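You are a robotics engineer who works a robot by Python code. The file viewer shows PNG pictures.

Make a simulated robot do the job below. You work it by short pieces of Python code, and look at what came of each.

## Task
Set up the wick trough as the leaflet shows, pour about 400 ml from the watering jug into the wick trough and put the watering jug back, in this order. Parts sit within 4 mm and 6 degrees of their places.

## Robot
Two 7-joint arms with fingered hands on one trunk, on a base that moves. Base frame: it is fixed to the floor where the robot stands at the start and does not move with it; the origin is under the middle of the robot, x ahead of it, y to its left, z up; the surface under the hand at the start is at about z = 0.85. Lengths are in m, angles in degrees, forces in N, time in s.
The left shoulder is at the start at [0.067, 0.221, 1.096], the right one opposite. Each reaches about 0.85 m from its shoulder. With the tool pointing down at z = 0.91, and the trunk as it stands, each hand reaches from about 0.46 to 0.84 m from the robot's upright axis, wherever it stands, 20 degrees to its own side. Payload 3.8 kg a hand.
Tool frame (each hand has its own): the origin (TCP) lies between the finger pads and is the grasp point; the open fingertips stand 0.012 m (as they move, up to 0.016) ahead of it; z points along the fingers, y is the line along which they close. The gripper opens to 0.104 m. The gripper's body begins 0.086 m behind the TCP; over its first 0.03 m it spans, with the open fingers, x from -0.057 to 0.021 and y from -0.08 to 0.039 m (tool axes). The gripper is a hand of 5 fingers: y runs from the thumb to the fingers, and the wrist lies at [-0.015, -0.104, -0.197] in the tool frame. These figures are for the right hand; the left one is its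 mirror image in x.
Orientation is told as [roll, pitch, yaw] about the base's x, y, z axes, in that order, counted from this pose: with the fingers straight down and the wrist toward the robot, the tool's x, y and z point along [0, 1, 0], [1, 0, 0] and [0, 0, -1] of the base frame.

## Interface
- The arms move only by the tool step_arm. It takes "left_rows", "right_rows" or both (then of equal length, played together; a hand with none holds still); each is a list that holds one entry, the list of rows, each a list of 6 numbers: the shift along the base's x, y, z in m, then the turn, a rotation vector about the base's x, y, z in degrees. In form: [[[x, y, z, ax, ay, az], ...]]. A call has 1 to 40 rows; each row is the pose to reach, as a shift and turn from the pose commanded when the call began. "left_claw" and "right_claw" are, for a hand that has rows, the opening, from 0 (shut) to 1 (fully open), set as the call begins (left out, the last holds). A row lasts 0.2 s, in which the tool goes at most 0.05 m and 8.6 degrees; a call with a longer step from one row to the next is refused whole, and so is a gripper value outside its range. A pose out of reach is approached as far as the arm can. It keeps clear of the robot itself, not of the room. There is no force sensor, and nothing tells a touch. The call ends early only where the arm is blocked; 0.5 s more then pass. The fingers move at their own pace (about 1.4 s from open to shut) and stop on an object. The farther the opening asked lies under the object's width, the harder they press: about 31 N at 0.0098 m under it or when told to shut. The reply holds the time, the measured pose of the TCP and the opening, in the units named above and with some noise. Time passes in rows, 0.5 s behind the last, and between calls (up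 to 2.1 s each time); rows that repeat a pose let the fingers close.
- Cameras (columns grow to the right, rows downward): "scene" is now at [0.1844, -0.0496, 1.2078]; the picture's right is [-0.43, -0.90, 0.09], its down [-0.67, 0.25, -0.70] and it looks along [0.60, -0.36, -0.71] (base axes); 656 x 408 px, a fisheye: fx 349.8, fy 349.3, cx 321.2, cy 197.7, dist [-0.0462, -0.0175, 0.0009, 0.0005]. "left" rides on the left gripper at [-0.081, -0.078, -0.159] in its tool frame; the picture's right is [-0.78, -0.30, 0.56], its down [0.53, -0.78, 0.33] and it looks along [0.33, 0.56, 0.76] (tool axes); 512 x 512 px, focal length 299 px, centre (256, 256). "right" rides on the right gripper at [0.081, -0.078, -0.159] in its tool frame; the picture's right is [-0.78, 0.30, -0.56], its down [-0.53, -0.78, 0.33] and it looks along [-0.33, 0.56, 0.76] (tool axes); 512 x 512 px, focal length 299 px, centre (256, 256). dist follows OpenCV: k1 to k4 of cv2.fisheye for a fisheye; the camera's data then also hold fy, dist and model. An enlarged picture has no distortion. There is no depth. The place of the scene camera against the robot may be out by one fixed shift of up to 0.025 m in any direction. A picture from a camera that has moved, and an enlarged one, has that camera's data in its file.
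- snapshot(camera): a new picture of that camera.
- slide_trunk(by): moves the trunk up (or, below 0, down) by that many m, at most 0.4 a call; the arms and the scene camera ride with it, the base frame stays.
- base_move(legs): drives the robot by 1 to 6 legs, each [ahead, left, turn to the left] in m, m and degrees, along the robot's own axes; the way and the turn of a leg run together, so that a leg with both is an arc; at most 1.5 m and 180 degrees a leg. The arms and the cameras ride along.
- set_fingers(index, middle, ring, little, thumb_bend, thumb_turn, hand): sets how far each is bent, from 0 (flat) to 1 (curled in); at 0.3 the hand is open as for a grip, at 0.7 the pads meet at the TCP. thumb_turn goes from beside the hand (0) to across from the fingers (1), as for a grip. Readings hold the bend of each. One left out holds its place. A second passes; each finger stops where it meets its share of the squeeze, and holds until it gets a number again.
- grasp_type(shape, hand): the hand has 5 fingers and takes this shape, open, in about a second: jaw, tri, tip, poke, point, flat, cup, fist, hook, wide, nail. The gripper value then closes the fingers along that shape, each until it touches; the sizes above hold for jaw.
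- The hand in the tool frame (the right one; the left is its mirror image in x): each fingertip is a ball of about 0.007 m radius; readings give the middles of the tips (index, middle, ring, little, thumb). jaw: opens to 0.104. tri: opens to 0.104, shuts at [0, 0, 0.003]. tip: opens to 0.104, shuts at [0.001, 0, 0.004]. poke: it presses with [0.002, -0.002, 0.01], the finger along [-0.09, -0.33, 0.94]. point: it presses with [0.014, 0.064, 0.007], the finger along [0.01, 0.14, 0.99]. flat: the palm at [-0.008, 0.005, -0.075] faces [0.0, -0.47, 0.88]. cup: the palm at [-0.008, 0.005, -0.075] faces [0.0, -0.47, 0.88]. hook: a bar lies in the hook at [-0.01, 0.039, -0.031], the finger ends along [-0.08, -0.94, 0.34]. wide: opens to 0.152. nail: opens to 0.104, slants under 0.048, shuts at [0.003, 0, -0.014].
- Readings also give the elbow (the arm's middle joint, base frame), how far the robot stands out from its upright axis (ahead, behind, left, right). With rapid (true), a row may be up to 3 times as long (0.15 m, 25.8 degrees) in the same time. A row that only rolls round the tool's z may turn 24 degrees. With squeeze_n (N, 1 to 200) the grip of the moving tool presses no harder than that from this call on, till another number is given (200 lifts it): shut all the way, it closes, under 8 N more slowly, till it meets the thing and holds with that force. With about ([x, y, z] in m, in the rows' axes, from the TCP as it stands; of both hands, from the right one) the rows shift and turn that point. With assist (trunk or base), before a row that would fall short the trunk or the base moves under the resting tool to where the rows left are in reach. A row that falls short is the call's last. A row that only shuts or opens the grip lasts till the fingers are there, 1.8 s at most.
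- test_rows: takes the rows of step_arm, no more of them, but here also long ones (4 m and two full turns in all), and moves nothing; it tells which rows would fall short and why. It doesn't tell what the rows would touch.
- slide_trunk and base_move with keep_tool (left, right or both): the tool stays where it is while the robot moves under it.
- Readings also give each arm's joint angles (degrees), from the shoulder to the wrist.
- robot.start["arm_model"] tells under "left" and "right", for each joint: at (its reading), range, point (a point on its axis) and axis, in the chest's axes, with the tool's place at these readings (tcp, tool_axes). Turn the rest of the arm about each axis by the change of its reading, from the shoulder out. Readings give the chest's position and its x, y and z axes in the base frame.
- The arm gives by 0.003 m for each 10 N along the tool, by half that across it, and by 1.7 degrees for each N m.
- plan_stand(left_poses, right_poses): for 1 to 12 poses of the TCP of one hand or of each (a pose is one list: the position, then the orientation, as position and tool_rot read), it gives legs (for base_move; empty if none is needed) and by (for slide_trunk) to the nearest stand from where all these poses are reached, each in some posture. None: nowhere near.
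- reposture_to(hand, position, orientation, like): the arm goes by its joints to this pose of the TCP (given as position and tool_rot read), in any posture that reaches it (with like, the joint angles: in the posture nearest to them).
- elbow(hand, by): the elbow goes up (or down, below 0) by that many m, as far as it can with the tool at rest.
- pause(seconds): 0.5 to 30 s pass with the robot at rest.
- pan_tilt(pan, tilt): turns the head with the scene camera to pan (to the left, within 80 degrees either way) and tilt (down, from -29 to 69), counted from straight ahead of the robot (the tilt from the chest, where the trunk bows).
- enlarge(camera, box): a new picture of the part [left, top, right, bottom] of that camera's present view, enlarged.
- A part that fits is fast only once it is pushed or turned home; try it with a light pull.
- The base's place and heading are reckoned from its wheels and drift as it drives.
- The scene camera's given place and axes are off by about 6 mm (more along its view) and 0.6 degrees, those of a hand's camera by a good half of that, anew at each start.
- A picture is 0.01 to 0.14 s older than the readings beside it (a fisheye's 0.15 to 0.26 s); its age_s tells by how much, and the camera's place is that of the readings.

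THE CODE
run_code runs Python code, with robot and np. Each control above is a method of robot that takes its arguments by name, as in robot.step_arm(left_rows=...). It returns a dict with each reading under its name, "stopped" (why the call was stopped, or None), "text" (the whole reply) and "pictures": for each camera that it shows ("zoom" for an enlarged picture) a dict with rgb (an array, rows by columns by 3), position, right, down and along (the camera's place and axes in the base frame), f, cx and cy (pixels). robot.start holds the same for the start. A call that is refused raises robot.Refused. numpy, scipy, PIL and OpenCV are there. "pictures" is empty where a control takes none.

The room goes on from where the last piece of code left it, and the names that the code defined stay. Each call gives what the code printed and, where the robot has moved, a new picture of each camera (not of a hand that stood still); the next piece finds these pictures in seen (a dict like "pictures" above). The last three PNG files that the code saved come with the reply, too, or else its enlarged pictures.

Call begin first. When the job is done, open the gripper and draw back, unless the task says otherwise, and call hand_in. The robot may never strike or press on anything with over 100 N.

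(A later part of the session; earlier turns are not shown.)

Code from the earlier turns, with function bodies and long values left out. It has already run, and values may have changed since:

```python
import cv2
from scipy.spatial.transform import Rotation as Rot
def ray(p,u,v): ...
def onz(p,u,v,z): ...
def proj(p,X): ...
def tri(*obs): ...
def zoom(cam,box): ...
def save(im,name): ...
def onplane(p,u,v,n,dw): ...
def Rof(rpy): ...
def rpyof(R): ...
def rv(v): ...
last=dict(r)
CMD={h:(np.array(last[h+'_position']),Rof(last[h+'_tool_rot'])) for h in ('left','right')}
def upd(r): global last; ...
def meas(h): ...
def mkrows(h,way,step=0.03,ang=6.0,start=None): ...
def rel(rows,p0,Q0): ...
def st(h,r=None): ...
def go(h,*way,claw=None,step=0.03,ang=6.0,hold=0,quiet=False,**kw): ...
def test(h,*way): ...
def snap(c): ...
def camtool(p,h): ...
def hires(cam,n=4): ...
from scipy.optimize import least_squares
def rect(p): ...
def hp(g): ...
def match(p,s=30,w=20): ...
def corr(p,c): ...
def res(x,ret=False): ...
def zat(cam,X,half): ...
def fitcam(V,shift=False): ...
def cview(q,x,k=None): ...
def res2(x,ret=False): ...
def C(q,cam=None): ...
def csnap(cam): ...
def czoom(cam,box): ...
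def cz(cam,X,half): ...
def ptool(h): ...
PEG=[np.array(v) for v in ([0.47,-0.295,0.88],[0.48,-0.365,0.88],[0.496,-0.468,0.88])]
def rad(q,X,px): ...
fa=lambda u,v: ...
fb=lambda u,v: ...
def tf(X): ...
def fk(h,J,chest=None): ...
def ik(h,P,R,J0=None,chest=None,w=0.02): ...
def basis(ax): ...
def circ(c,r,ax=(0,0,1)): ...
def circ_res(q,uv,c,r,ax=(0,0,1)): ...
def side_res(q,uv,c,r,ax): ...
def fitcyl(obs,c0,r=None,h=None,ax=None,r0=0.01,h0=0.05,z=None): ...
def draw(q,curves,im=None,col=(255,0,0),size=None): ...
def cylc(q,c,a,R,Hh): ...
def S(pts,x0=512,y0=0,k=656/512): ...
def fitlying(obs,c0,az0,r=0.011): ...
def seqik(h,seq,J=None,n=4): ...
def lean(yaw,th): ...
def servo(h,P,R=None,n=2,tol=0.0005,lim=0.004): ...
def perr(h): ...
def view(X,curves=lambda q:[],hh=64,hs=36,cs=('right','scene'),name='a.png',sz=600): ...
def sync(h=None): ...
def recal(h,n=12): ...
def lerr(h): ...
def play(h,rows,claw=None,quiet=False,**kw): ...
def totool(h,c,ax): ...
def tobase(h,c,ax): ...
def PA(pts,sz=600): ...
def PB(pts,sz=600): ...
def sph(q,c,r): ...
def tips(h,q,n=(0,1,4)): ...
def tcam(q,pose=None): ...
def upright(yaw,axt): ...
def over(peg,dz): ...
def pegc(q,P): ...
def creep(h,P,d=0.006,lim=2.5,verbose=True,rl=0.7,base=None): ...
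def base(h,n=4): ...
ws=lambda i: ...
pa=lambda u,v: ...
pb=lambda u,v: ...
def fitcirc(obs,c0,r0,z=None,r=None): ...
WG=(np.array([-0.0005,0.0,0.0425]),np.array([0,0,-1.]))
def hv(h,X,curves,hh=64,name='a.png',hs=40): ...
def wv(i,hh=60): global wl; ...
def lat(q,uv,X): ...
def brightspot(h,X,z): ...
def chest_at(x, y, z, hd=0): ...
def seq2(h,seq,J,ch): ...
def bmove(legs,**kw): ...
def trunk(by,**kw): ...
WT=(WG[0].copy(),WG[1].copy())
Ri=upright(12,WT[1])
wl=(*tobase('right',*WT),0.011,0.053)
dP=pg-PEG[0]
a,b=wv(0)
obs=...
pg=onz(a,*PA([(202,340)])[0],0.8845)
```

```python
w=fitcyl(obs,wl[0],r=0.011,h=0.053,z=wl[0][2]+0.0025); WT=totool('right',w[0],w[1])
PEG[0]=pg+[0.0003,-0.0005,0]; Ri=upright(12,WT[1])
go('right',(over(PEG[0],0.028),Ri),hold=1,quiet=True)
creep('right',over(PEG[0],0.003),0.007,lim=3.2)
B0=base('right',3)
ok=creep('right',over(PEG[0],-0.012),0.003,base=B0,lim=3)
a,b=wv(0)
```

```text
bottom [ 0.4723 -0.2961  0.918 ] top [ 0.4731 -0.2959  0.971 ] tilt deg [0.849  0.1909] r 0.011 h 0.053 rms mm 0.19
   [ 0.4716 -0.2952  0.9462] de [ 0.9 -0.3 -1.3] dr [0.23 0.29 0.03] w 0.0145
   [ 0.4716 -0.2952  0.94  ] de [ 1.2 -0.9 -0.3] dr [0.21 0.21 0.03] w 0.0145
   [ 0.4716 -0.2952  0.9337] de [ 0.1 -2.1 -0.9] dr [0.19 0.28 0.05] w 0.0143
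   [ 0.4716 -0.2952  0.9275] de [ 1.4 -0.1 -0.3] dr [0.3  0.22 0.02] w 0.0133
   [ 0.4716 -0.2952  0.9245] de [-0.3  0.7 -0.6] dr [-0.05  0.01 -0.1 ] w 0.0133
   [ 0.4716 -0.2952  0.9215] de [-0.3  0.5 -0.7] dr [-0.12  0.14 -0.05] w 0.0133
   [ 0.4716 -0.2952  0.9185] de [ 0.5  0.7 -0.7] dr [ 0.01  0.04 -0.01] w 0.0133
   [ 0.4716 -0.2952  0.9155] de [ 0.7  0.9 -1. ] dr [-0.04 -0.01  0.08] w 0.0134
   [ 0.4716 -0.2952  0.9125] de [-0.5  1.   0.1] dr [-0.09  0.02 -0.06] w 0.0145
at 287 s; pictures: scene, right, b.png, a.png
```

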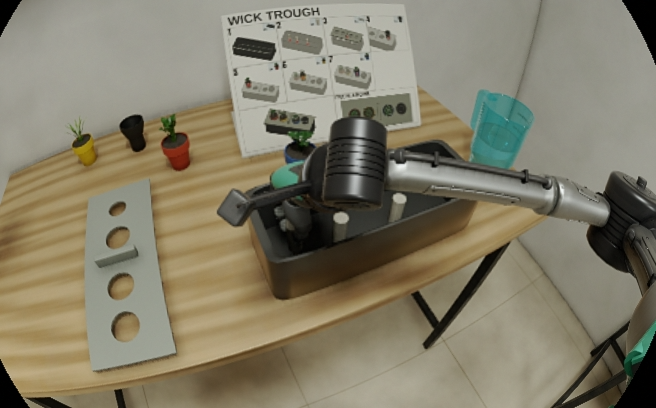

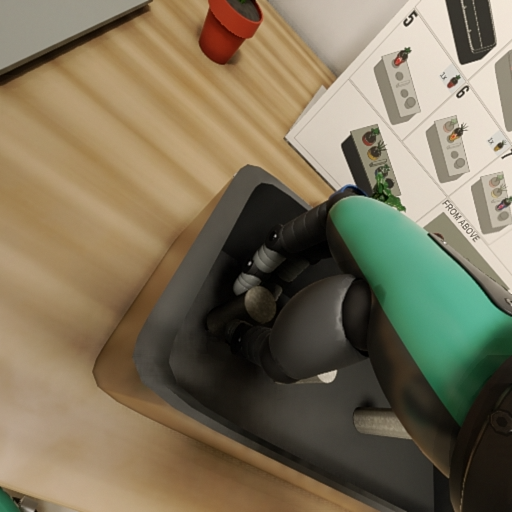

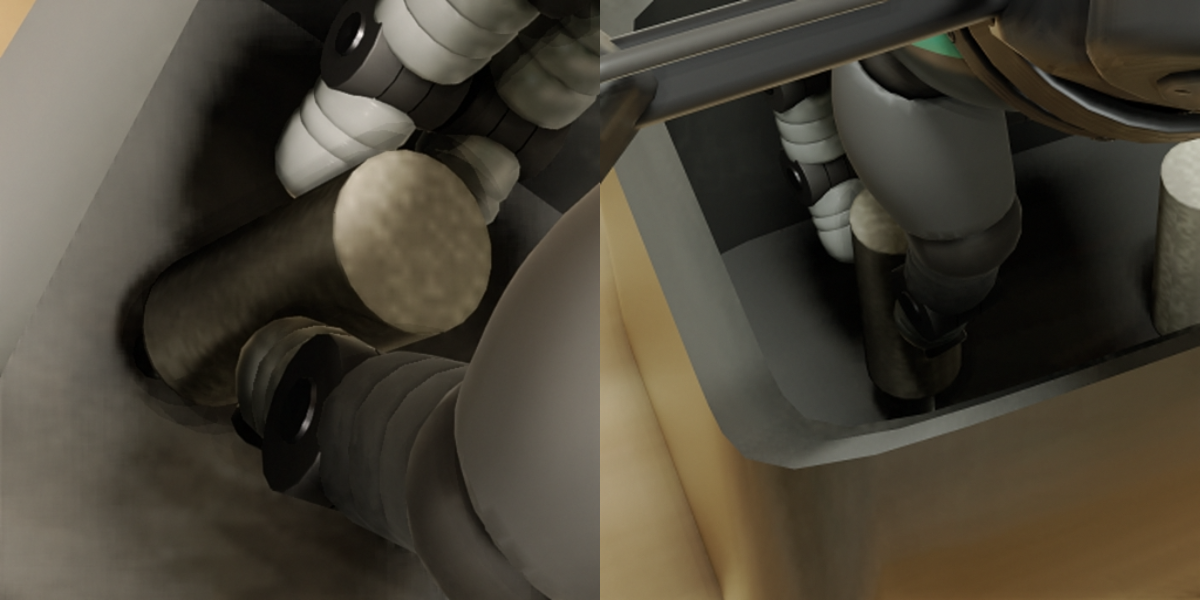

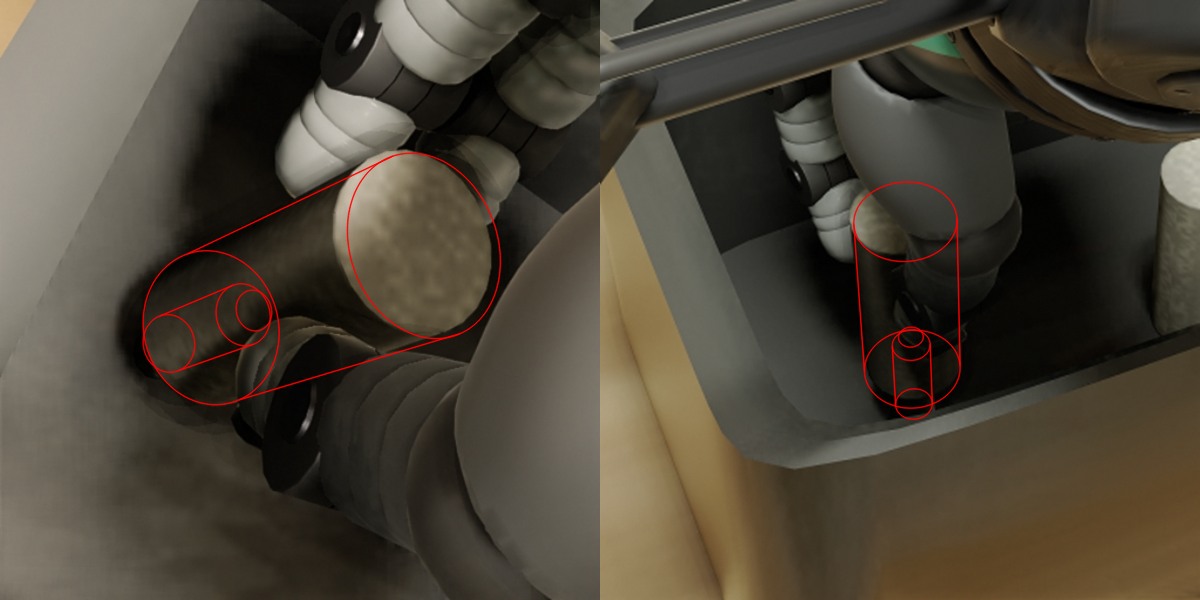

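```python
B0=base('right',4)
creep('right',over(PEG[0],-0.027),0.003,base=B0,lim=3.2)
creep('right',over(PEG[0],-0.036),0.002,base=B0,lim=3.5)
print(CMD['right'][0], last['right_position'])
if last['right_position'][2]<0.899:
    go('right',(over(PEG[0],-0.030),None),hold=1,quiet=True)
    go('right',(None,None),claw=0.34,hold=6)
    go('right',(over(PEG[0],0.0),None,0.008),(over(PEG[0],0.03),None,0.015),(over(PEG[0],0.12),None,0.02),([0.52,-0.55,1.12],[0,0,10]),hold=2)
PEG[1]=PEG[1]+dP; PEG[2]=PEG[2]+dP
a,b=view(PEG[1],lambda q:cylc(q,*ws(2))+cylc(q,*ws(1))+cylc(q,*ws(0)),hh=110,hs=75,sz=750)
```

```text
[ 0.4716 -0.2952  0.9095] de [-0.1 -0.   0. ] dr [0.07 0.02 0.05] w 0.0146
   [ 0.4716 -0.2952  0.9065] de [-0.2 -0.5  0.8] dr [ 0.01 -0.03 -0.03] w 0.0145
   [ 0.4716 -0.2952  0.9035] de [-0.4  0.7  0.5] dr [-0.02 -0.06  0.12] w 0.0146
   [ 0.4716 -0.2952  0.9005] de [-0.8 -1.1  0.9] dr [-0.03  0.04 -0.06] w 0.0146
   [ 0.4716 -0.2952  0.8975] de [-0.7 -1.3 -0.6] dr [0.07 0.11 0.01] w 0.0146
   [ 0.4716 -0.2952  0.8957] de [-0.5 -1.  -0.2] dr [0.13 0.06 0.04] w 0.0146
   [ 0.4716 -0.2952  0.8939] de [-0.3 -0.4  0.6] dr [ 0.08 -0.   -0.02] w 0.0147
   [ 0.4716 -0.2952  0.8921] de [-0.6  0.2  3.5] dr [ 0.17 -0.42  0.06] w 0.0147
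contact?
[ 0.4716 -0.2952  0.8921] [0.4715, -0.2953, 0.8964]
right pos [0.471, -0.296, 0.8954] rot [0.2, -0.8, 12.0] w 0.0362 err mm [-0.6 -0.8  0.9] J [67.1, 49.7, -76.3, 123.4, 36.6, -73.8, 63.3] elb [0.2379, -0.6359, 1.0853] stop None t 295.4
right pos [0.5202, -0.5504, 1.1219] rot [0.1, -0.2, 10.1] w 0.0362 err mm [ 0.2 -0.4  1.9] J [83.3, 75.3, -52.6, 105.6, 81.7, -79.7, 18.4] elb [0.1457, -0.7077, 1.1792] stop None t 300.2
at 300 s; pictures: scene, right, a.png
```

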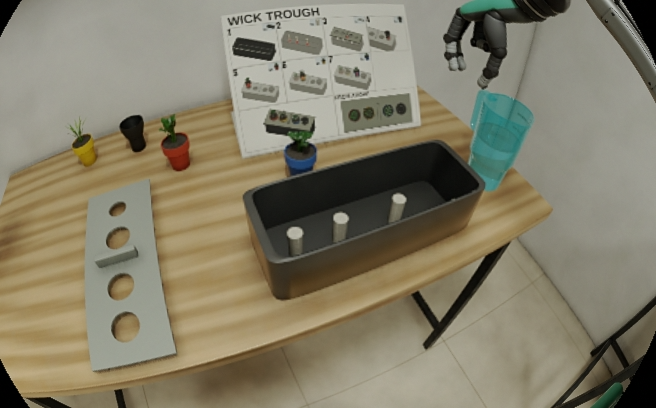

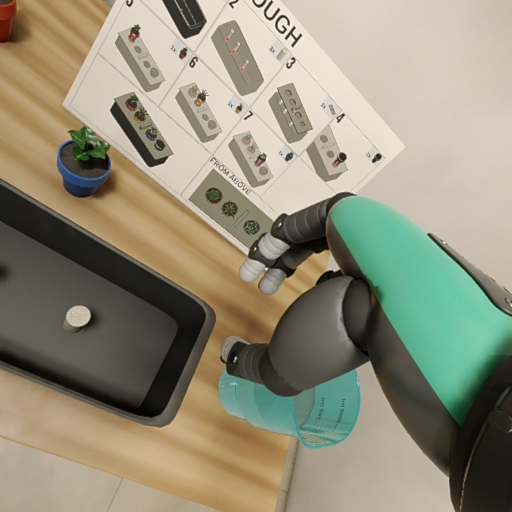

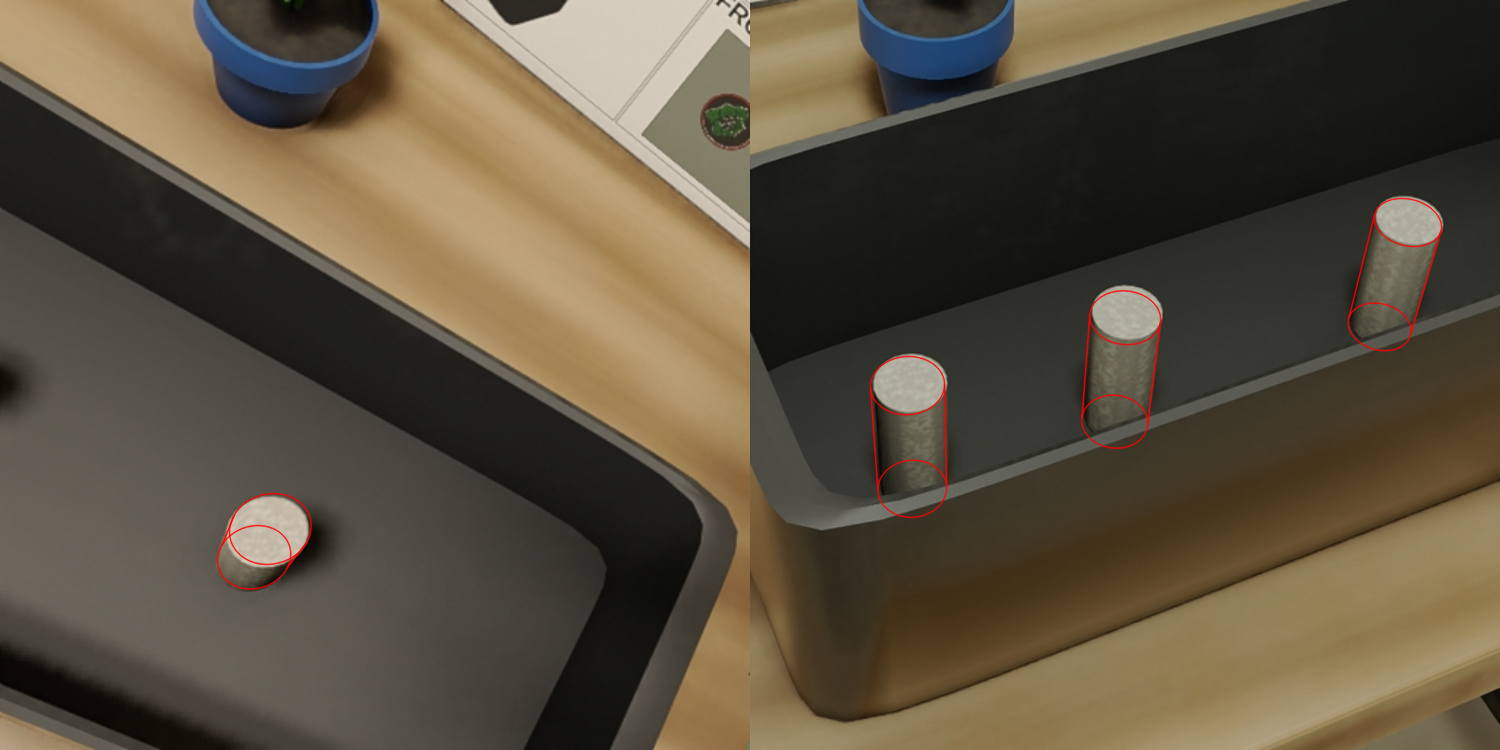

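```python
go('right',([0.54,-0.43,1.10],[0,0,10]),hold=2)
ta=cz('right',PEG[1]+[0,-0.03,0.03],150); tb=cz('scene',PEG[1]+[0,-0.04,0.03],130)
def blob(q,X,r=0.011):
    uv=proj(q,X)[0]; rr=r*q['f']/((X-q['position'])@q['along']); g=q['rgb'].astype(float).sum(2)
    yy,xx=np.mgrid[:g.shape[0],:g.shape[1]]+0.5
    for it in range(3):
        d=np.hypot(xx-uv[0],yy-uv[1]); t=np.median(g[d<0.4*rr])*0.85; m=((g>t)&(d<1.5*rr)).astype(np.uint8)
        m=cv2.morphologyEx(m,cv2.MORPH_CLOSE,np.ones((5,5),np.uint8)); m=cv2.morphologyEx(m,cv2.MORPH_OPEN,np.ones((7,7),np.uint8))>0
        uv=np.array([xx[m].mean(),yy[m].mean()])
    return uv
WTOP=[]
for i in range(3):
    X=np.r_[PEG[i][:2],0.908]; qa=cz('right',X,45); qb=cz('scene',X,30); ua,ub=blob(qa,X),blob(qb,X)
    Y,e=tri((qa,*ua),(qb,*ub)); WTOP.append(Y); print(Y,e)
save(np.hstack([cv2.resize(q['rgb'],(800,800)) for q in (ta,tb)]),'a.png')
go('right',([0.48,-0.62,1.16],[0,0,10]),quiet=True)
J,e,m=ik('left',[0.50,0.12,1.12],[0,0,9],[70,65,-55,115,55,-86,57]); print(J,e,m)
r=upd(robot.reposture_to(hand='left',position=[0.50,0.12,1.12],orientation=[0,0,9],like=[float(j) for j in J])); sync('left'); st('left')
```

```text
right pos [0.5398, -0.4293, 1.1023] rot [0.0, -0.2, 10.1] w 0.0362 err mm [-0.2  0.7  2.3] J [86.0, 59.3, -58.1, 109.2, 70.3, -83.5, 35.5] elb [0.2232, -0.6704, 1.1686] stop None t 301.9
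numpy/_core/fromnumeric.py:3860: RuntimeWarning: Mean of empty slice.
  return _methods._mean(a, axis=axis, dtype=dtype,
numpy/_core/_methods.py:144: RuntimeWarning: invalid value encountered in scalar divide
  ret = ret.dtype.type(ret / rcount)
code74:10: RuntimeWarning: Mean of empty slice.
  uv=np.array([xx[m].mean(),yy[m].mean()])
[nan nan nan] [nan, nan]
[ 0.4847 -0.3685  0.9082] [0.0005, 0.0005]
[ 0.5022 -0.471   0.9079] [0.0005, 0.0005]
[ 77.604   73.7318 -45.7656 114.55    69.4773 -89.9879  42.8637] 0.0 25.0
left pos [0.5007, 0.1201, 1.1201] rot [0.1, -0.1, 9.0] w 0.0117 err mm [0.  0.1 0.7] J [74.3, 72.8, -41.7, 114.6, 68.5, -91.1, 42.3] elb [0.1546, 0.2854, 1.1624] stop None t 308.7
at 309 s; pictures: scene, right, left, a.png
```

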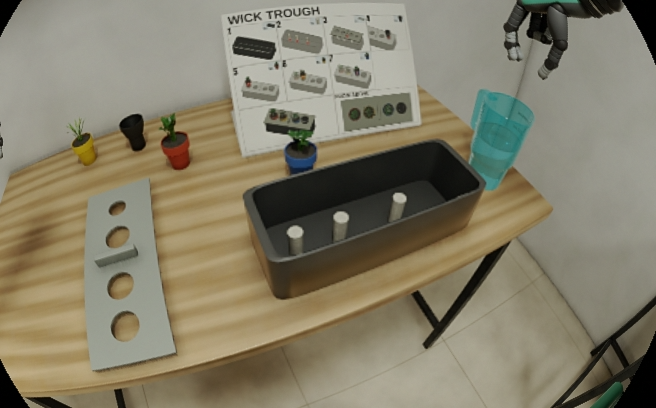

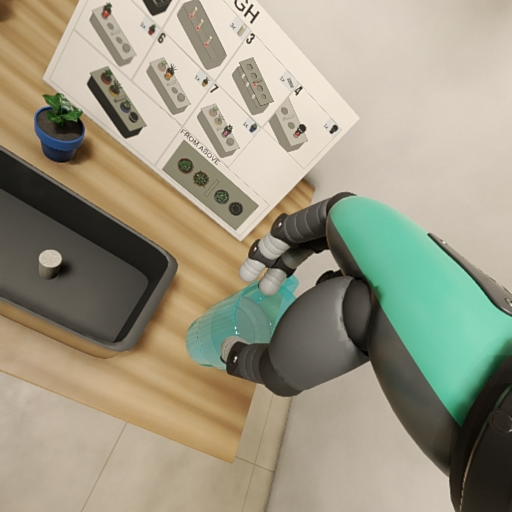

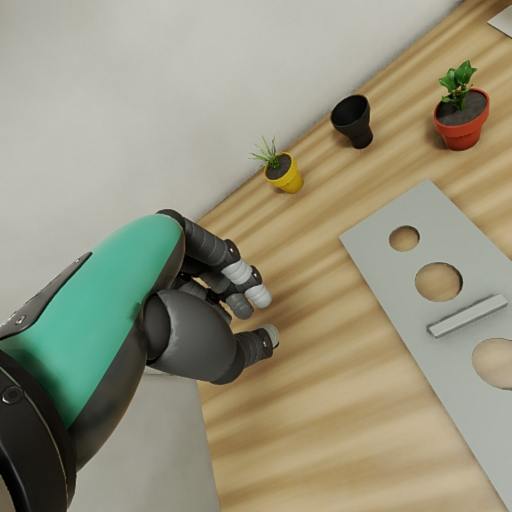

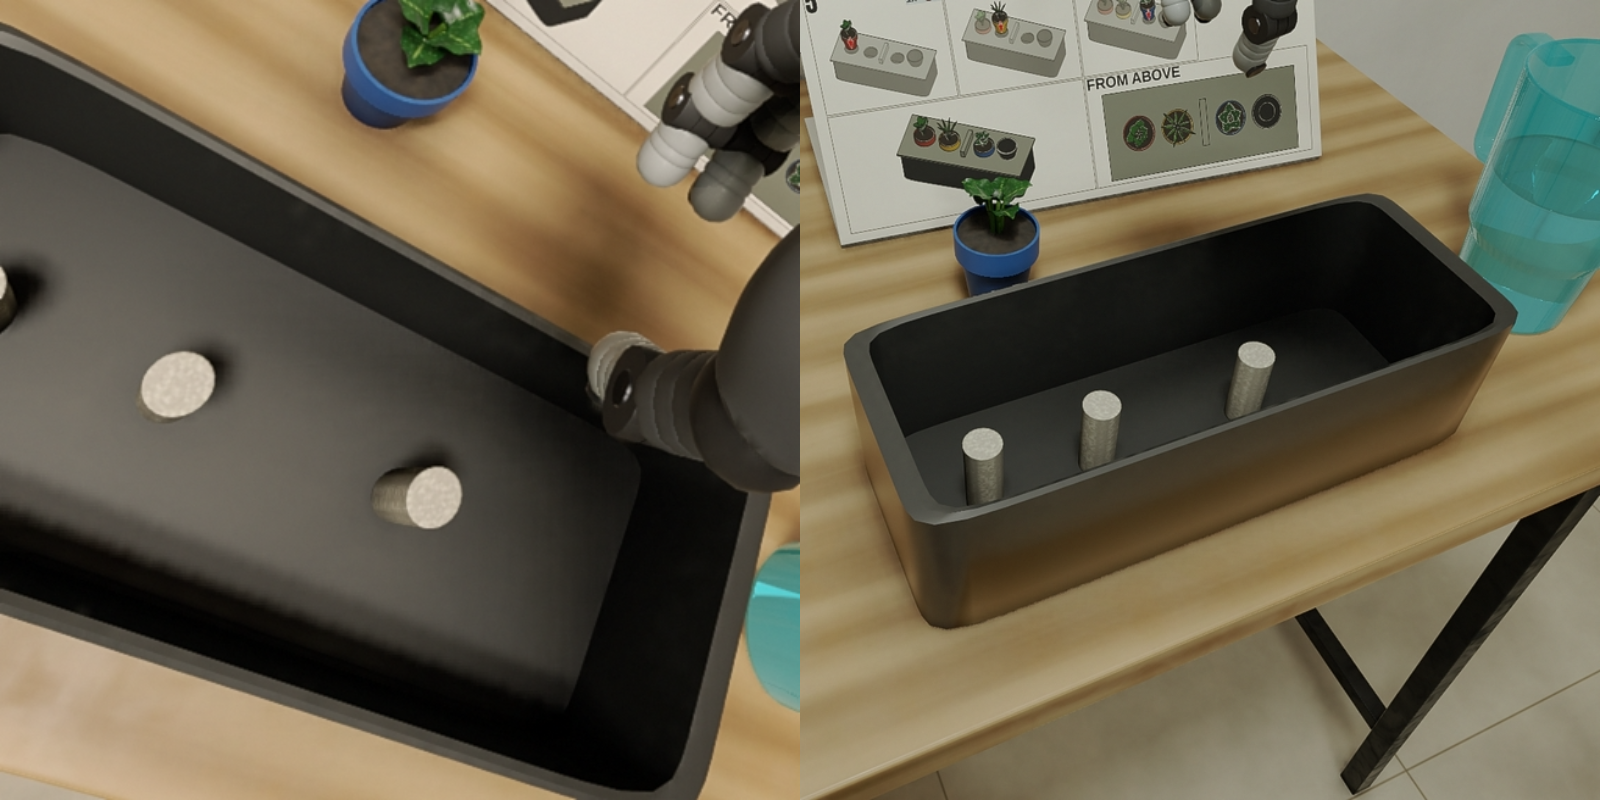

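```python
upd(robot.pan_tilt(pan=25,tilt=42))
go('left',([0.50,0.08,1.06],[0,0,9]),claw=0.5,hold=3)
LH=np.array([0.503,0.0,0.87])
la=cz('left',LH+[0.03,0,0],150); lb=cz('scene',LH+[-0.03,0,0],125)
save(np.hstack([cv2.resize(q['rgb'],(900,900)) for q in (la,lb)]),'a.png')
ha=cz('left',LH,64); hb=cz('scene',LH,40)
save(np.hstack([cv2.resize(q['rgb'],(600,600)) for q in (ha,hb)]),'b.png')
```

```text
left pos [0.4996, 0.0806, 1.0619] rot [-0.1, 0.3, 8.9] w 0.05 err mm [-0.4  0.6  1.9] J [68.7, 71.6, -46.3, 120.4, 62.3, -86.6, 50.4] elb [0.1552, 0.2813, 1.15] stop None t 311.4
at 311 s; pictures: scene, left, a.png, b.png
```

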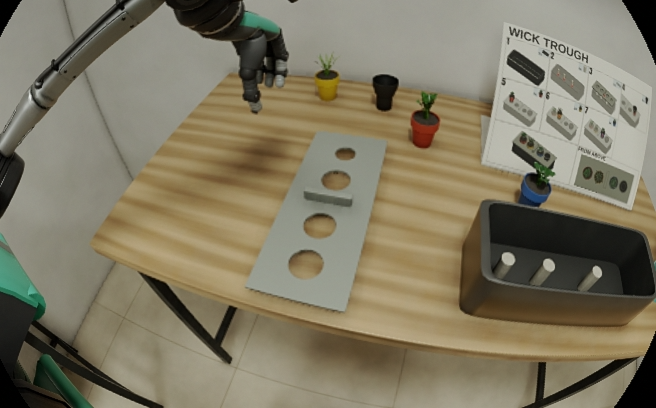

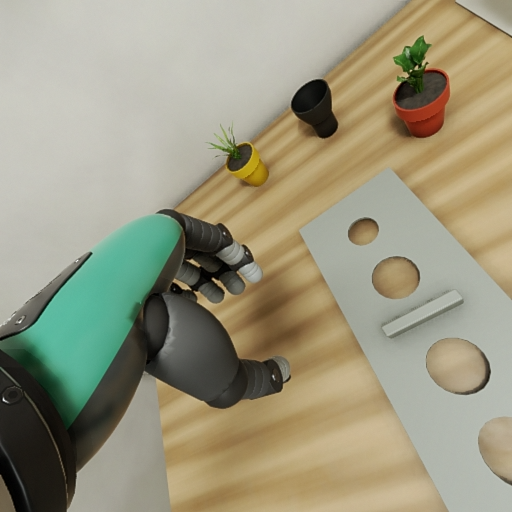

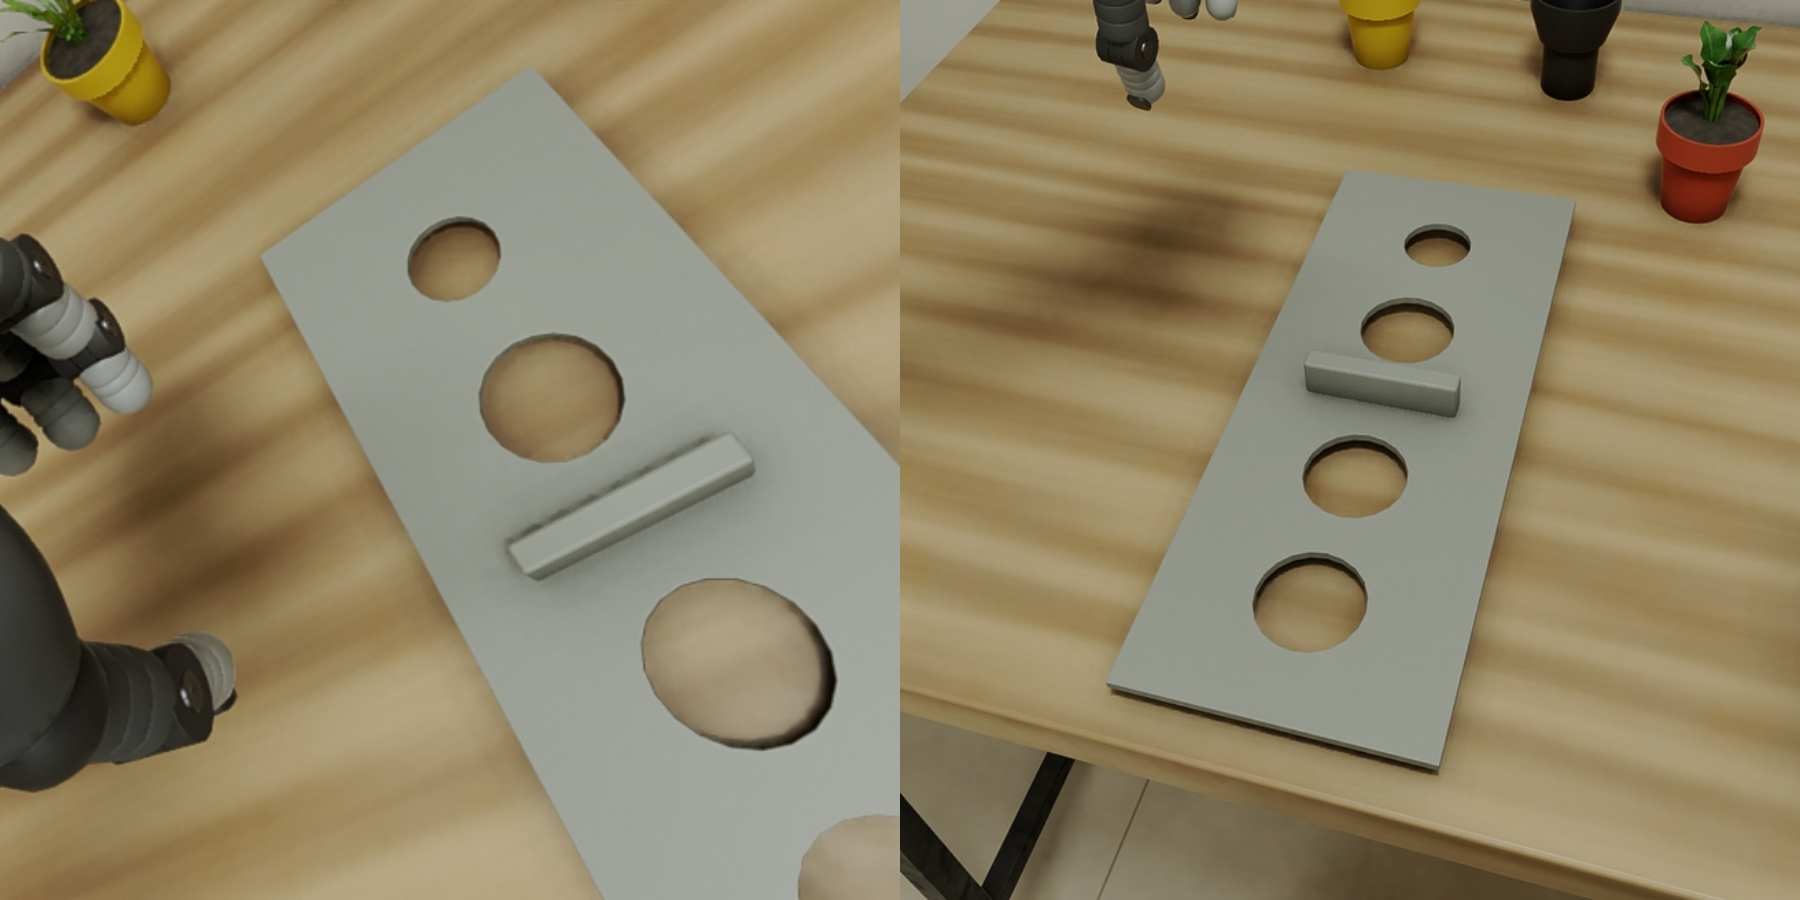

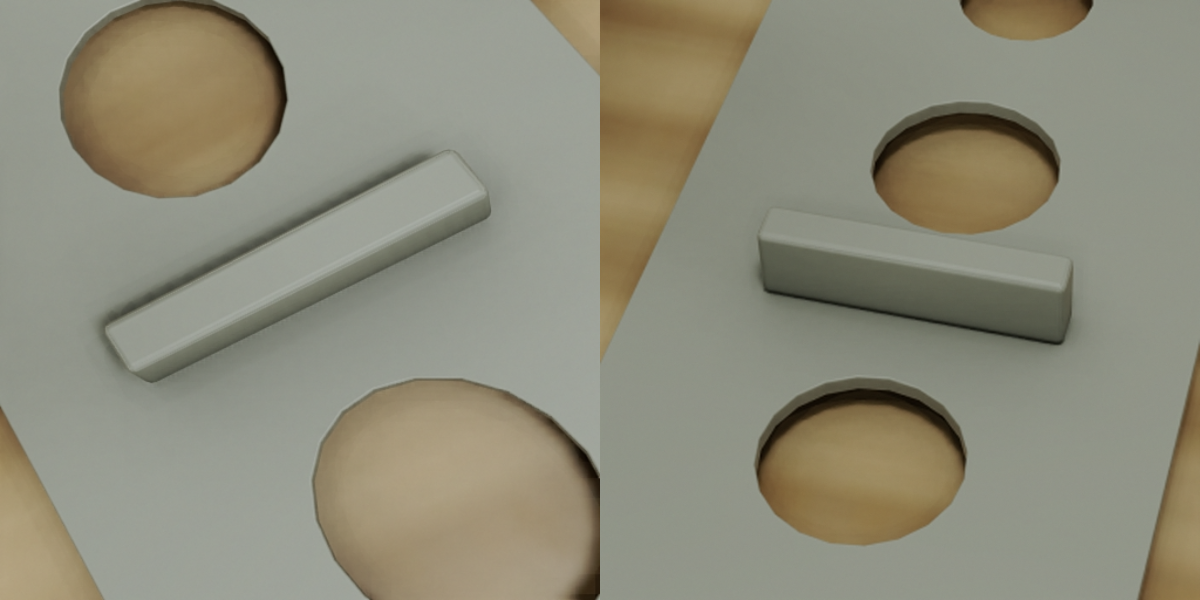

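```python
A9=lambda *p:PA([p],900)[0]; B9=lambda *p:PB([p],900)[0]
c1=tri((la,*A9(532,66)),(lb,*B9(1576,202))); c2=tri((la,*A9(260,256)),(lb,*B9(1347,170))); print(c1,c2)
zl=(c1[0][2]+c2[0][2])/2
c3=onz(lb,*B9(1107,682),zl); c4=onz(lb,*B9(1439,765),zl); print(c3,c4)
cs=np.array([onz(lb,*B9(1576,202),zl),onz(lb,*B9(1347,170),zl),c3,c4]); LCEN=cs.mean(0); d=cs[0]+cs[1]-cs[2]-cs[3]
print('centre',LCEN,'len',np.linalg.norm(d)/2,'wid',np.linalg.norm(cs[0]-cs[1]),np.linalg.norm(cs[2]-cs[3]),'yaw',np.degrees(np.arctan2(d[1],d[0])))
H4=fitcirc([(la,PA([(407,265),(462,216),(501,252),(447,301)],900)),(lb,PB([(1404,245),(1471,245),(1438,224),(1437,266)],900))],[0.62,0.02,zl],0.02,z=zl)
H3=fitcirc([(la,PA([(479,398),(552,333),(625,398),(552,462)],900)),(lb,PB([(1360,330),(1455,330),(1408,298),(1406,363)],900))],[0.55,0.01,zl],0.025,z=zl)
H2=fitcirc([(la,PA([(641,648),(720,578),(837,678),(760,750)],900)),(lb,PB([(1302,477),(1408,477),(1356,435),(1354,518)],900))],[0.45,0.0,zl],0.025,z=zl)
H1=fitcirc([(lb,PB([(1252,603),(1368,600),(1311,552),(1309,652)],900))],[0.38,0.0,zl],0.025,z=zl)
for u,v in [((487,197),(1064,289)),((452,151),(1073,259)),((134,372),(758,236)),((105,331),(770,208))]: print(tri((ha,*PA([u])[0]),(hb,*PB([v])[0])))
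print('handle foot',onz(hb,*PB([(766,291)])[0],zl),onz(hb,*PB([(1062,343)])[0],zl))
```

```text
(array([ 0.705 , -0.0421,  0.8612]), [0.001, 0.001]) (array([0.6815, 0.1036, 0.8606]), [0.0006, 0.0006])
[0.3146 0.041  0.8609] [ 0.3391 -0.1028  0.8609]
centre [0.5097 0.0002 0.8609] len 0.3708741596731325 wid 0.14718283308567023 0.14594170659489272 yaw 9.635285306769616
[0.6346 0.0207 0.8609] r 0.0199 res [-0.6  0.6  0.8 -0.2  0.8 -0.8 -0.1 -0.8]
[0.5615 0.0083 0.8609] r 0.0261 res [-0.6  0.2  0.7 -0.2  0.8 -0.4  0.1 -0.8]
[ 0.4576 -0.0092  0.8609] r 0.0261 res [-0.7 -0.1  1.   0.1  0.5 -0.5  0.7 -1.1]
[ 0.3861 -0.0204  0.8609] r 0.0261 res [ 0.1  0.1 -0.1 -0.1]
(array([ 0.5094, -0.0407,  0.8854]), [0.0001, 0.0001])
(array([ 0.5203, -0.039 ,  0.8849]), [0.0004, 0.0004])
(array([0.4963, 0.0368, 0.8852]), [0.0007, 0.0007])
(array([0.5068, 0.0392, 0.8845]), [0.0003, 0.0003])
handle foot [0.499  0.0388 0.8609] [ 0.5127 -0.0392  0.8609]
at 311 s; pictures: none, as the robot has not moved
```

```python
HOLES=[-0.1258,-0.0525,0.0525,0.1258]
def lidc(c,R):
    L,Wd=0.1855,0.0735
    o=[c+np.array([[L,Wd,0],[L,-Wd,0],[-L,-Wd,0],[-L,Wd,0],[L,Wd,0]])@R.T]
    o+=[circ(c+R[:,0]*x_,r_,R[:,2]) for x_,r_ in zip(HOLES,[.0261,.0261,.0261,.02])]
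    o+=[c+np.array([[.006,.04,.024],[.006,-.04,.024],[-.006,-.04,.024],[-.006,.04,.024],[.006,.04,.024]])@R.T]
    return o
LID=(np.array([0.5093,-0.0005,0.861]),rv([0,0,9.6]))
Rg=Rof([0,0,9.6]); G=np.r_[LID[0][:2],0.877]+Rg@[-0.002,0,0]
go('left',(G+[0,0,0.10],Rg),(G+[0,0,0.06],None,0.015),claw=0.45,hold=2)
for dz in (0.05,0.04,0.03): go('left',(G+[0,0,dz],None),hold=1,quiet=True)
recal('left',4)
go('left',(G+[0,0,0.026],Rg),hold=1,quiet=True)
a,b=hv('left',LID[0]+[0,0,0.02],lambda q:lidc(*LID),hh=90,hs=50)
```

```text
left pos [0.5086, -0.0017, 0.9377] rot [0.0, 0.2, 9.3] w 0.0475 err mm [-1.   0.8  0.7] J [61.1, 59.5, -59.2, 121.1, 42.1, -82.5, 64.9] elb [0.1943, 0.2507, 1.0948] stop None t 313.4
4 median [-0.8  0.7  0.7 -0.4  1.1 -0.2] [ 0.05  0.3  -0.16] sd [0.2 0.6 0.3 0.2 0.6 0.8]
at 316 s; pictures: scene, left, a.png
```

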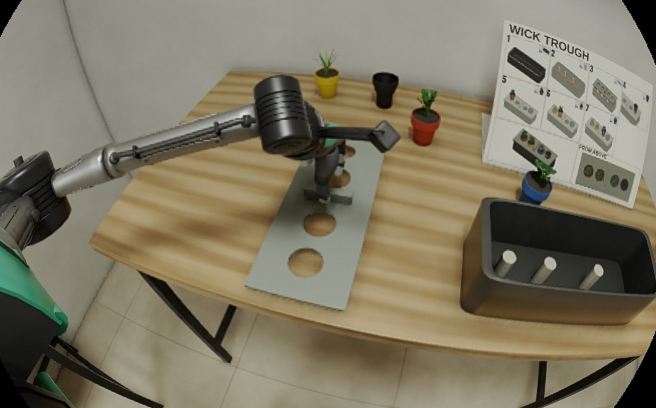

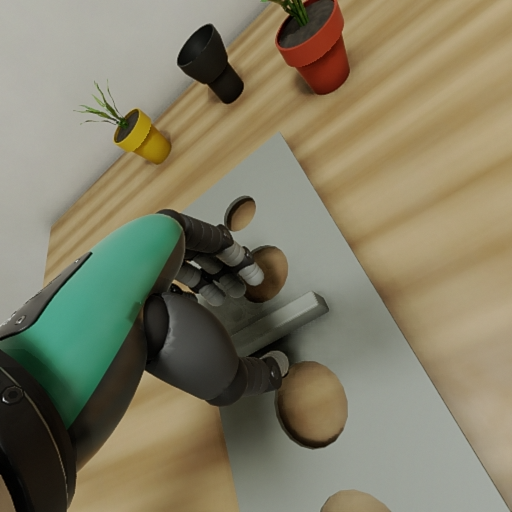

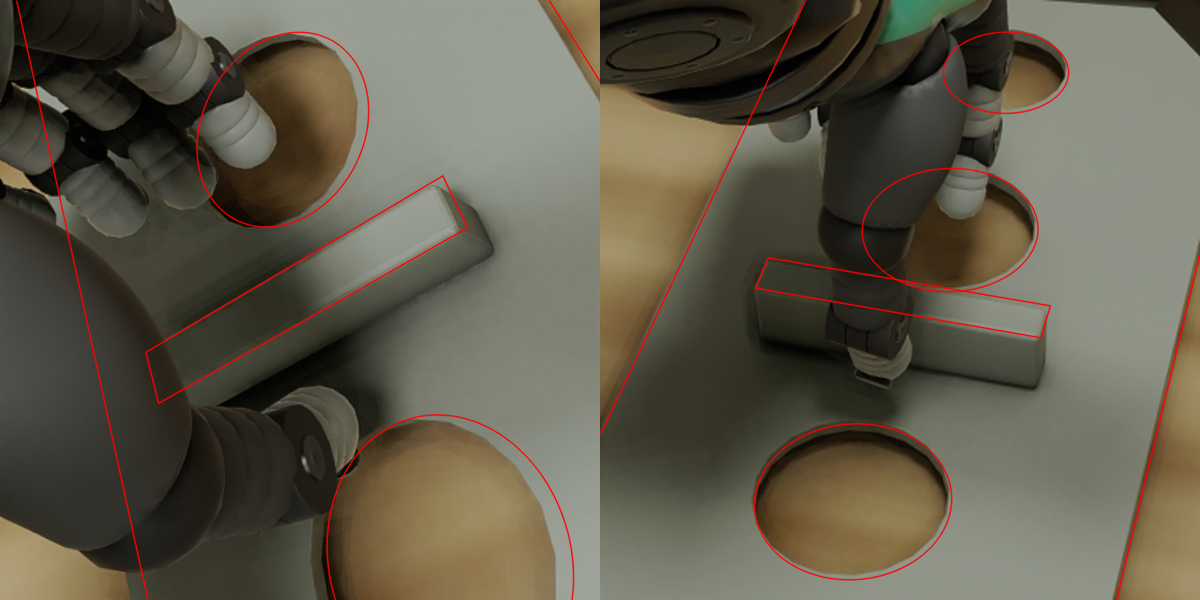

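```python
ok=creep('left',G,0.006,lim=3)
assert ok
go('left',(None,None),claw=0.0,hold=8,squeeze_n=30); print(last['left_fingertips'])
LT=(CMD['left'][1].T@(LID[0]-CMD['left'][0]),CMD['left'][1].T@LID[1])
def lidnow(): P,Q=CMD['left']; return P+Q@LT[0],Q@LT[1]
go('left',(G+[0,0,0.008],None,0.004),(G+[0,0,0.03],None,0.008),hold=3)
a=tcam(csnap('left')); b=cz('scene',lidnow()[0]+[-0.03,0,0],135)
save(np.hstack([draw(q,lidc(*lidnow()),cv2.resize(q['rgb'],(800,800))) for q in (a,b)]),'a.png')
```

```text
[ 0.5096 -0.0025  0.8978] de [ 1.2 -0.5 -0.6] dr [-0.16 -0.09  0.12] w 0.0475
   [ 0.5096 -0.0025  0.8926] de [-1.1 -0.2  1.2] dr [-0.16 -0.04  0.19] w 0.0475
   [ 0.5096 -0.0025  0.8874] de [ 0.3 -1.1  1. ] dr [-0.18 -0.04  0.07] w 0.0475
   [ 0.5096 -0.0025  0.8822] de [-0.2 -0.6  0.9] dr [-0.2   0.05  0.19] w 0.0475
   [ 0.5096 -0.0025  0.877 ] de [-0.6 -0.1  0.9] dr [-0.2  -0.03  0.11] w 0.0475
left pos [0.5098, -0.0031, 0.8772] rot [-0.3, -0.1, 9.7] w 0.0023 err mm [ 0.2 -0.6  0.2] J [54.9, 58.4, -62.4, 118.4, 34.1, -76.1, 67.9] elb [0.1913, 0.248, 1.0749] stop None t 323.0
[[-0.0057, 0.0088, 0.0047], [0.0106, 0.0082, 0.0033], [0.0263, 0.0061, -0.0012], [0.0423, 0.0034, -0.0123], [-0.0023, -0.0122, 0.0034]]
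left pos [0.5104, -0.0027, 0.9068] rot [-0.2, 0.0, 9.8] w 0.0023 err mm [ 0.8 -0.2 -0.2] J [58.6, 59.1, -61.5, 120.0, 38.1, -79.2, 66.9] elb [0.1925, 0.2503, 1.0872] stop None t 324.7
at 325 s; pictures: scene, left, a.png
```

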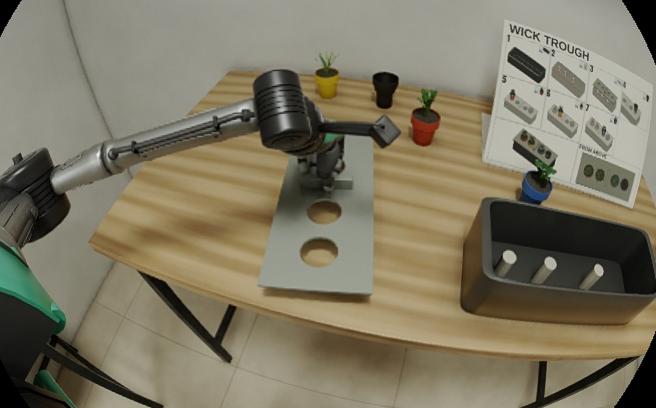

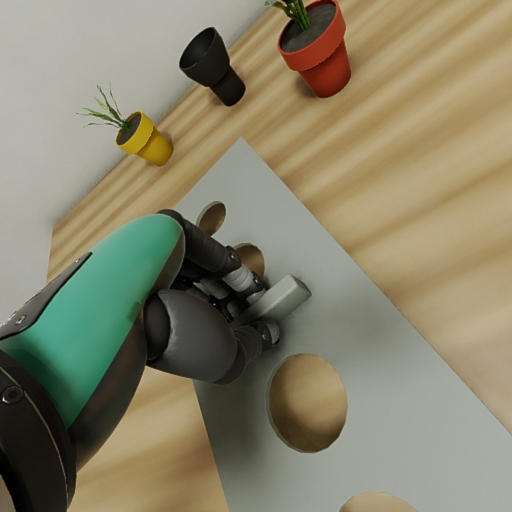

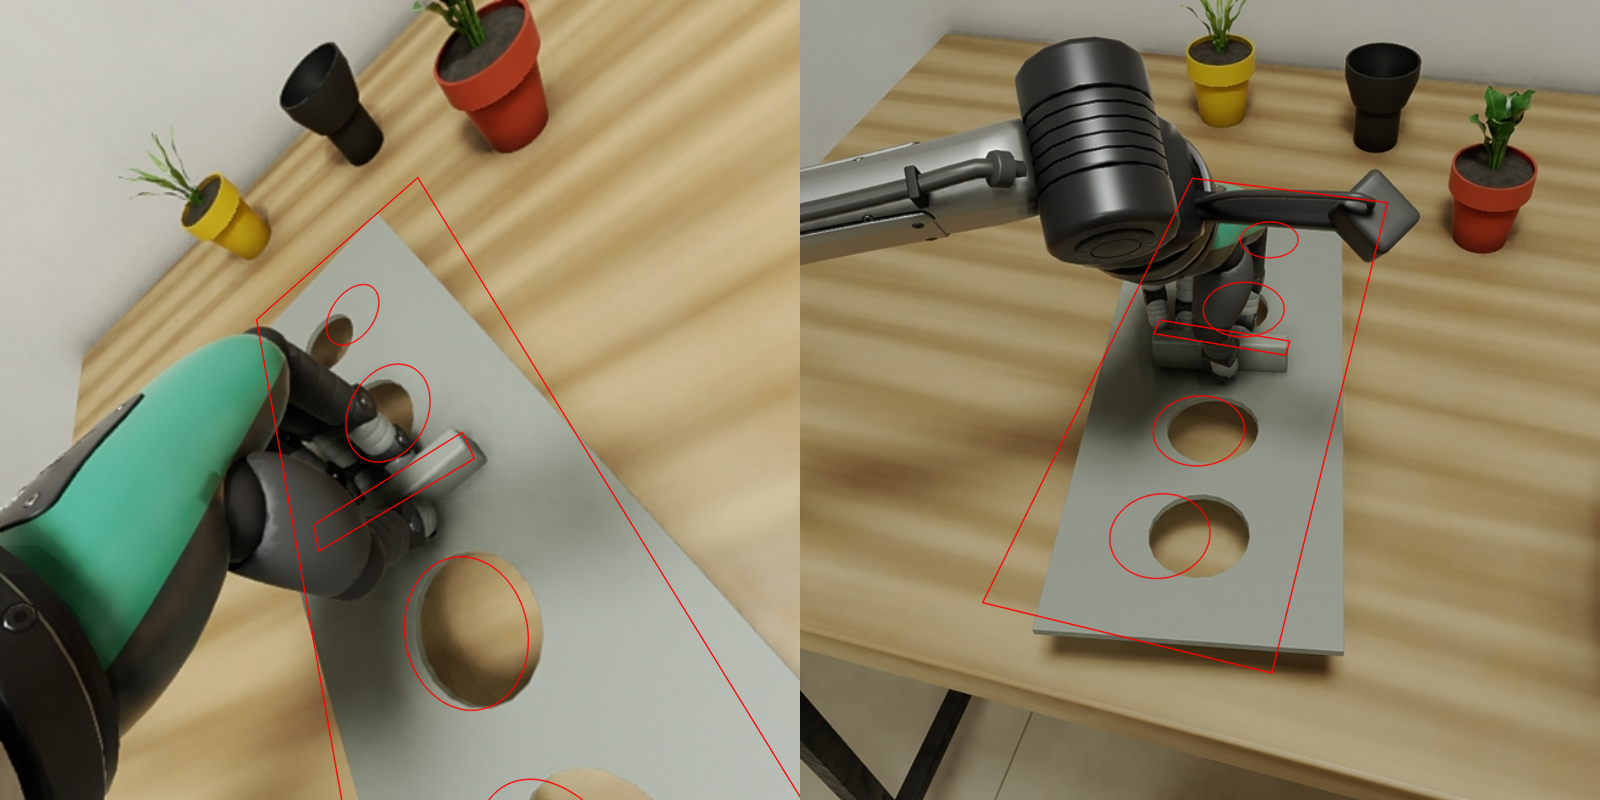

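```python
LCOR=np.array([[.1855,.0735,0],[.1855,-.0735,0],[-.1855,-.0735,0],[-.1855,.0735,0]]); HR=[.0261,.0261,.0261,.02]
def fitlid(obs,L0):
    def un(x): return L0[0]+x[:3],rv(x[3:6])@L0[1]
    def f(x):
        c,R=un(x); o=[]
        for q,kind,i,pts in obs:
            for uv in pts:
                o_,d=ray(q,*uv)
                if kind=='c': X=c+R@LCOR[i]; e=np.cross(X-o_,d); o+=list(e)
                elif kind=='e':
                    X=c+R@LCOR[i]; t=R@(LCOR[(i+1)%4]-LCOR[i]); n=np.cross(t,d); o.append((X-o_)@n/np.linalg.norm(n))
                else: o.append(circ_res(q,uv,c+R[:,0]*HOLES[i],HR[i],R[:,2]))
        return np.r_[np.array(o)*1000,x*[10,10,10,.01,.01,.01]]
    s=least_squares(f,np.zeros(6)); c,R=un(s.x); print('lid',c,'rpy',Rot.from_matrix(R).as_euler('xyz',degrees=True).round(2),'rms',np.sqrt(np.mean(s.fun[:-6]**2)).round(2)); return c,R
oa=[(a,'c',1,PA([(379,214)],800)),(a,'e',1,PA([(600,455),(780,655)],800)),(a,'e',3,PA([(355,790),(320,660)],800)),(a,'e',0,PA([(300,287)],800)),(a,'h',1,PA([(543,635),(470,551),(487,708),(417,625)],800))]
ob=[(b,'c',3,PB([(1033,630)],800)),(b,'c',2,PB([(1343,652)],800)),(b,'e',1,PB([(1342,290)],800)),(b,'e',3,PB([(1120,295)],800)),(b,'h',0,PB([(1149,535),(1250,537),(1200,495),(1198,577)],800)),(b,'h',1,PB([(1167,430),(1258,431),(1213,398),(1212,464)],800))]
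L1=fitlid(oa,lidnow()); L2=fitlid(ob,lidnow()); L3=fitlid(oa+ob,lidnow())
save(np.hstack([draw(q,lidc(*L3),cv2.resize(q['rgb'],(800,800))) for q in (a,b)]),'a.png')
```

```text
lid [0.508  0.0006 0.8913] rpy [ 3.13  0.73 19.22] rms 0.71
lid [0.5097 0.0009 0.8897] rpy [-0.14  2.03 19.65] rms 0.35
lid [0.5081 0.     0.893 ] rpy [ 1.26  1.7  19.58] rms 0.87
at 325 s; pictures: a.png
```

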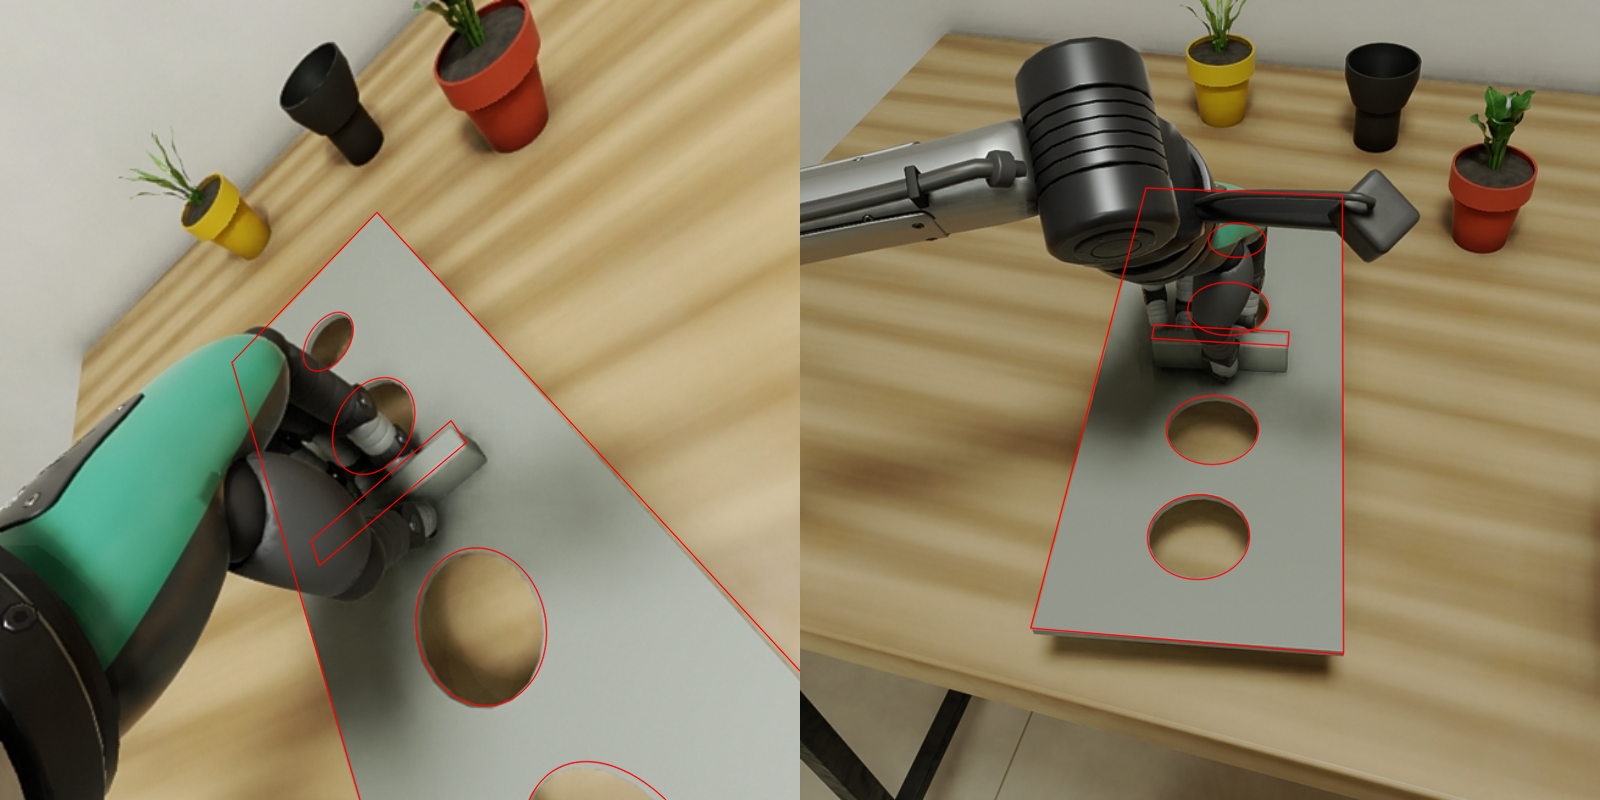

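```python
Lm=(np.array([0.509,0.0005,0.891]),Rot.from_euler('xyz',[0.5,1.7,19.6],degrees=True).as_matrix())
def setLT(L):
    global LT
    P,Q=CMD['left']; LT=(Q.T@(L[0]-P),Q.T@L[1])
setLT(Lm)
def lidpose(c,yaw):
    Q=rv([0,0,yaw])@LT[1].T; return (np.array(c)-Q@LT[0],Q)
TC=np.array([0.4935,-0.4195,0.954]); TY=9.66-90
way=[(*lidpose([0.51,0,1.02],19.6),0.015),(*lidpose([0.50,-0.2,1.02],-35),0.02),(*lidpose(TC+[0,0.02,0.066],TY),0.02),(*lidpose(TC+[0,0,0.04],TY),0.012)]
r=test('left',*way,lidpose(TC,TY)); assert 'every row' in r['text']
upd(robot.pan_tilt(pan=-28,tilt=38))
go('left',*way,ang=4,hold=3)
```

```text
every row is in reach
left fingertips at the last pose, as now bent (base frame): [[0.484, -0.429, 0.967], [0.501, -0.428, 0.966], [0.517, -0.426, 0.97], [0.532, -0.423, 0.982], [0.488, -0.408, 0.968]]
left pos [0.4907, -0.4208, 1.0113] rot [-0.5, -1.8, -90.3] w 0.0026 err mm [ 0.2 -1.7  1.3] J [85.6, -3.7, -69.8, 63.4, 89.2, -69.0, -28.6] elb [0.3362, -0.0328, 1.1385] stop None t 334.8
at 335 s; pictures: scene, left
```

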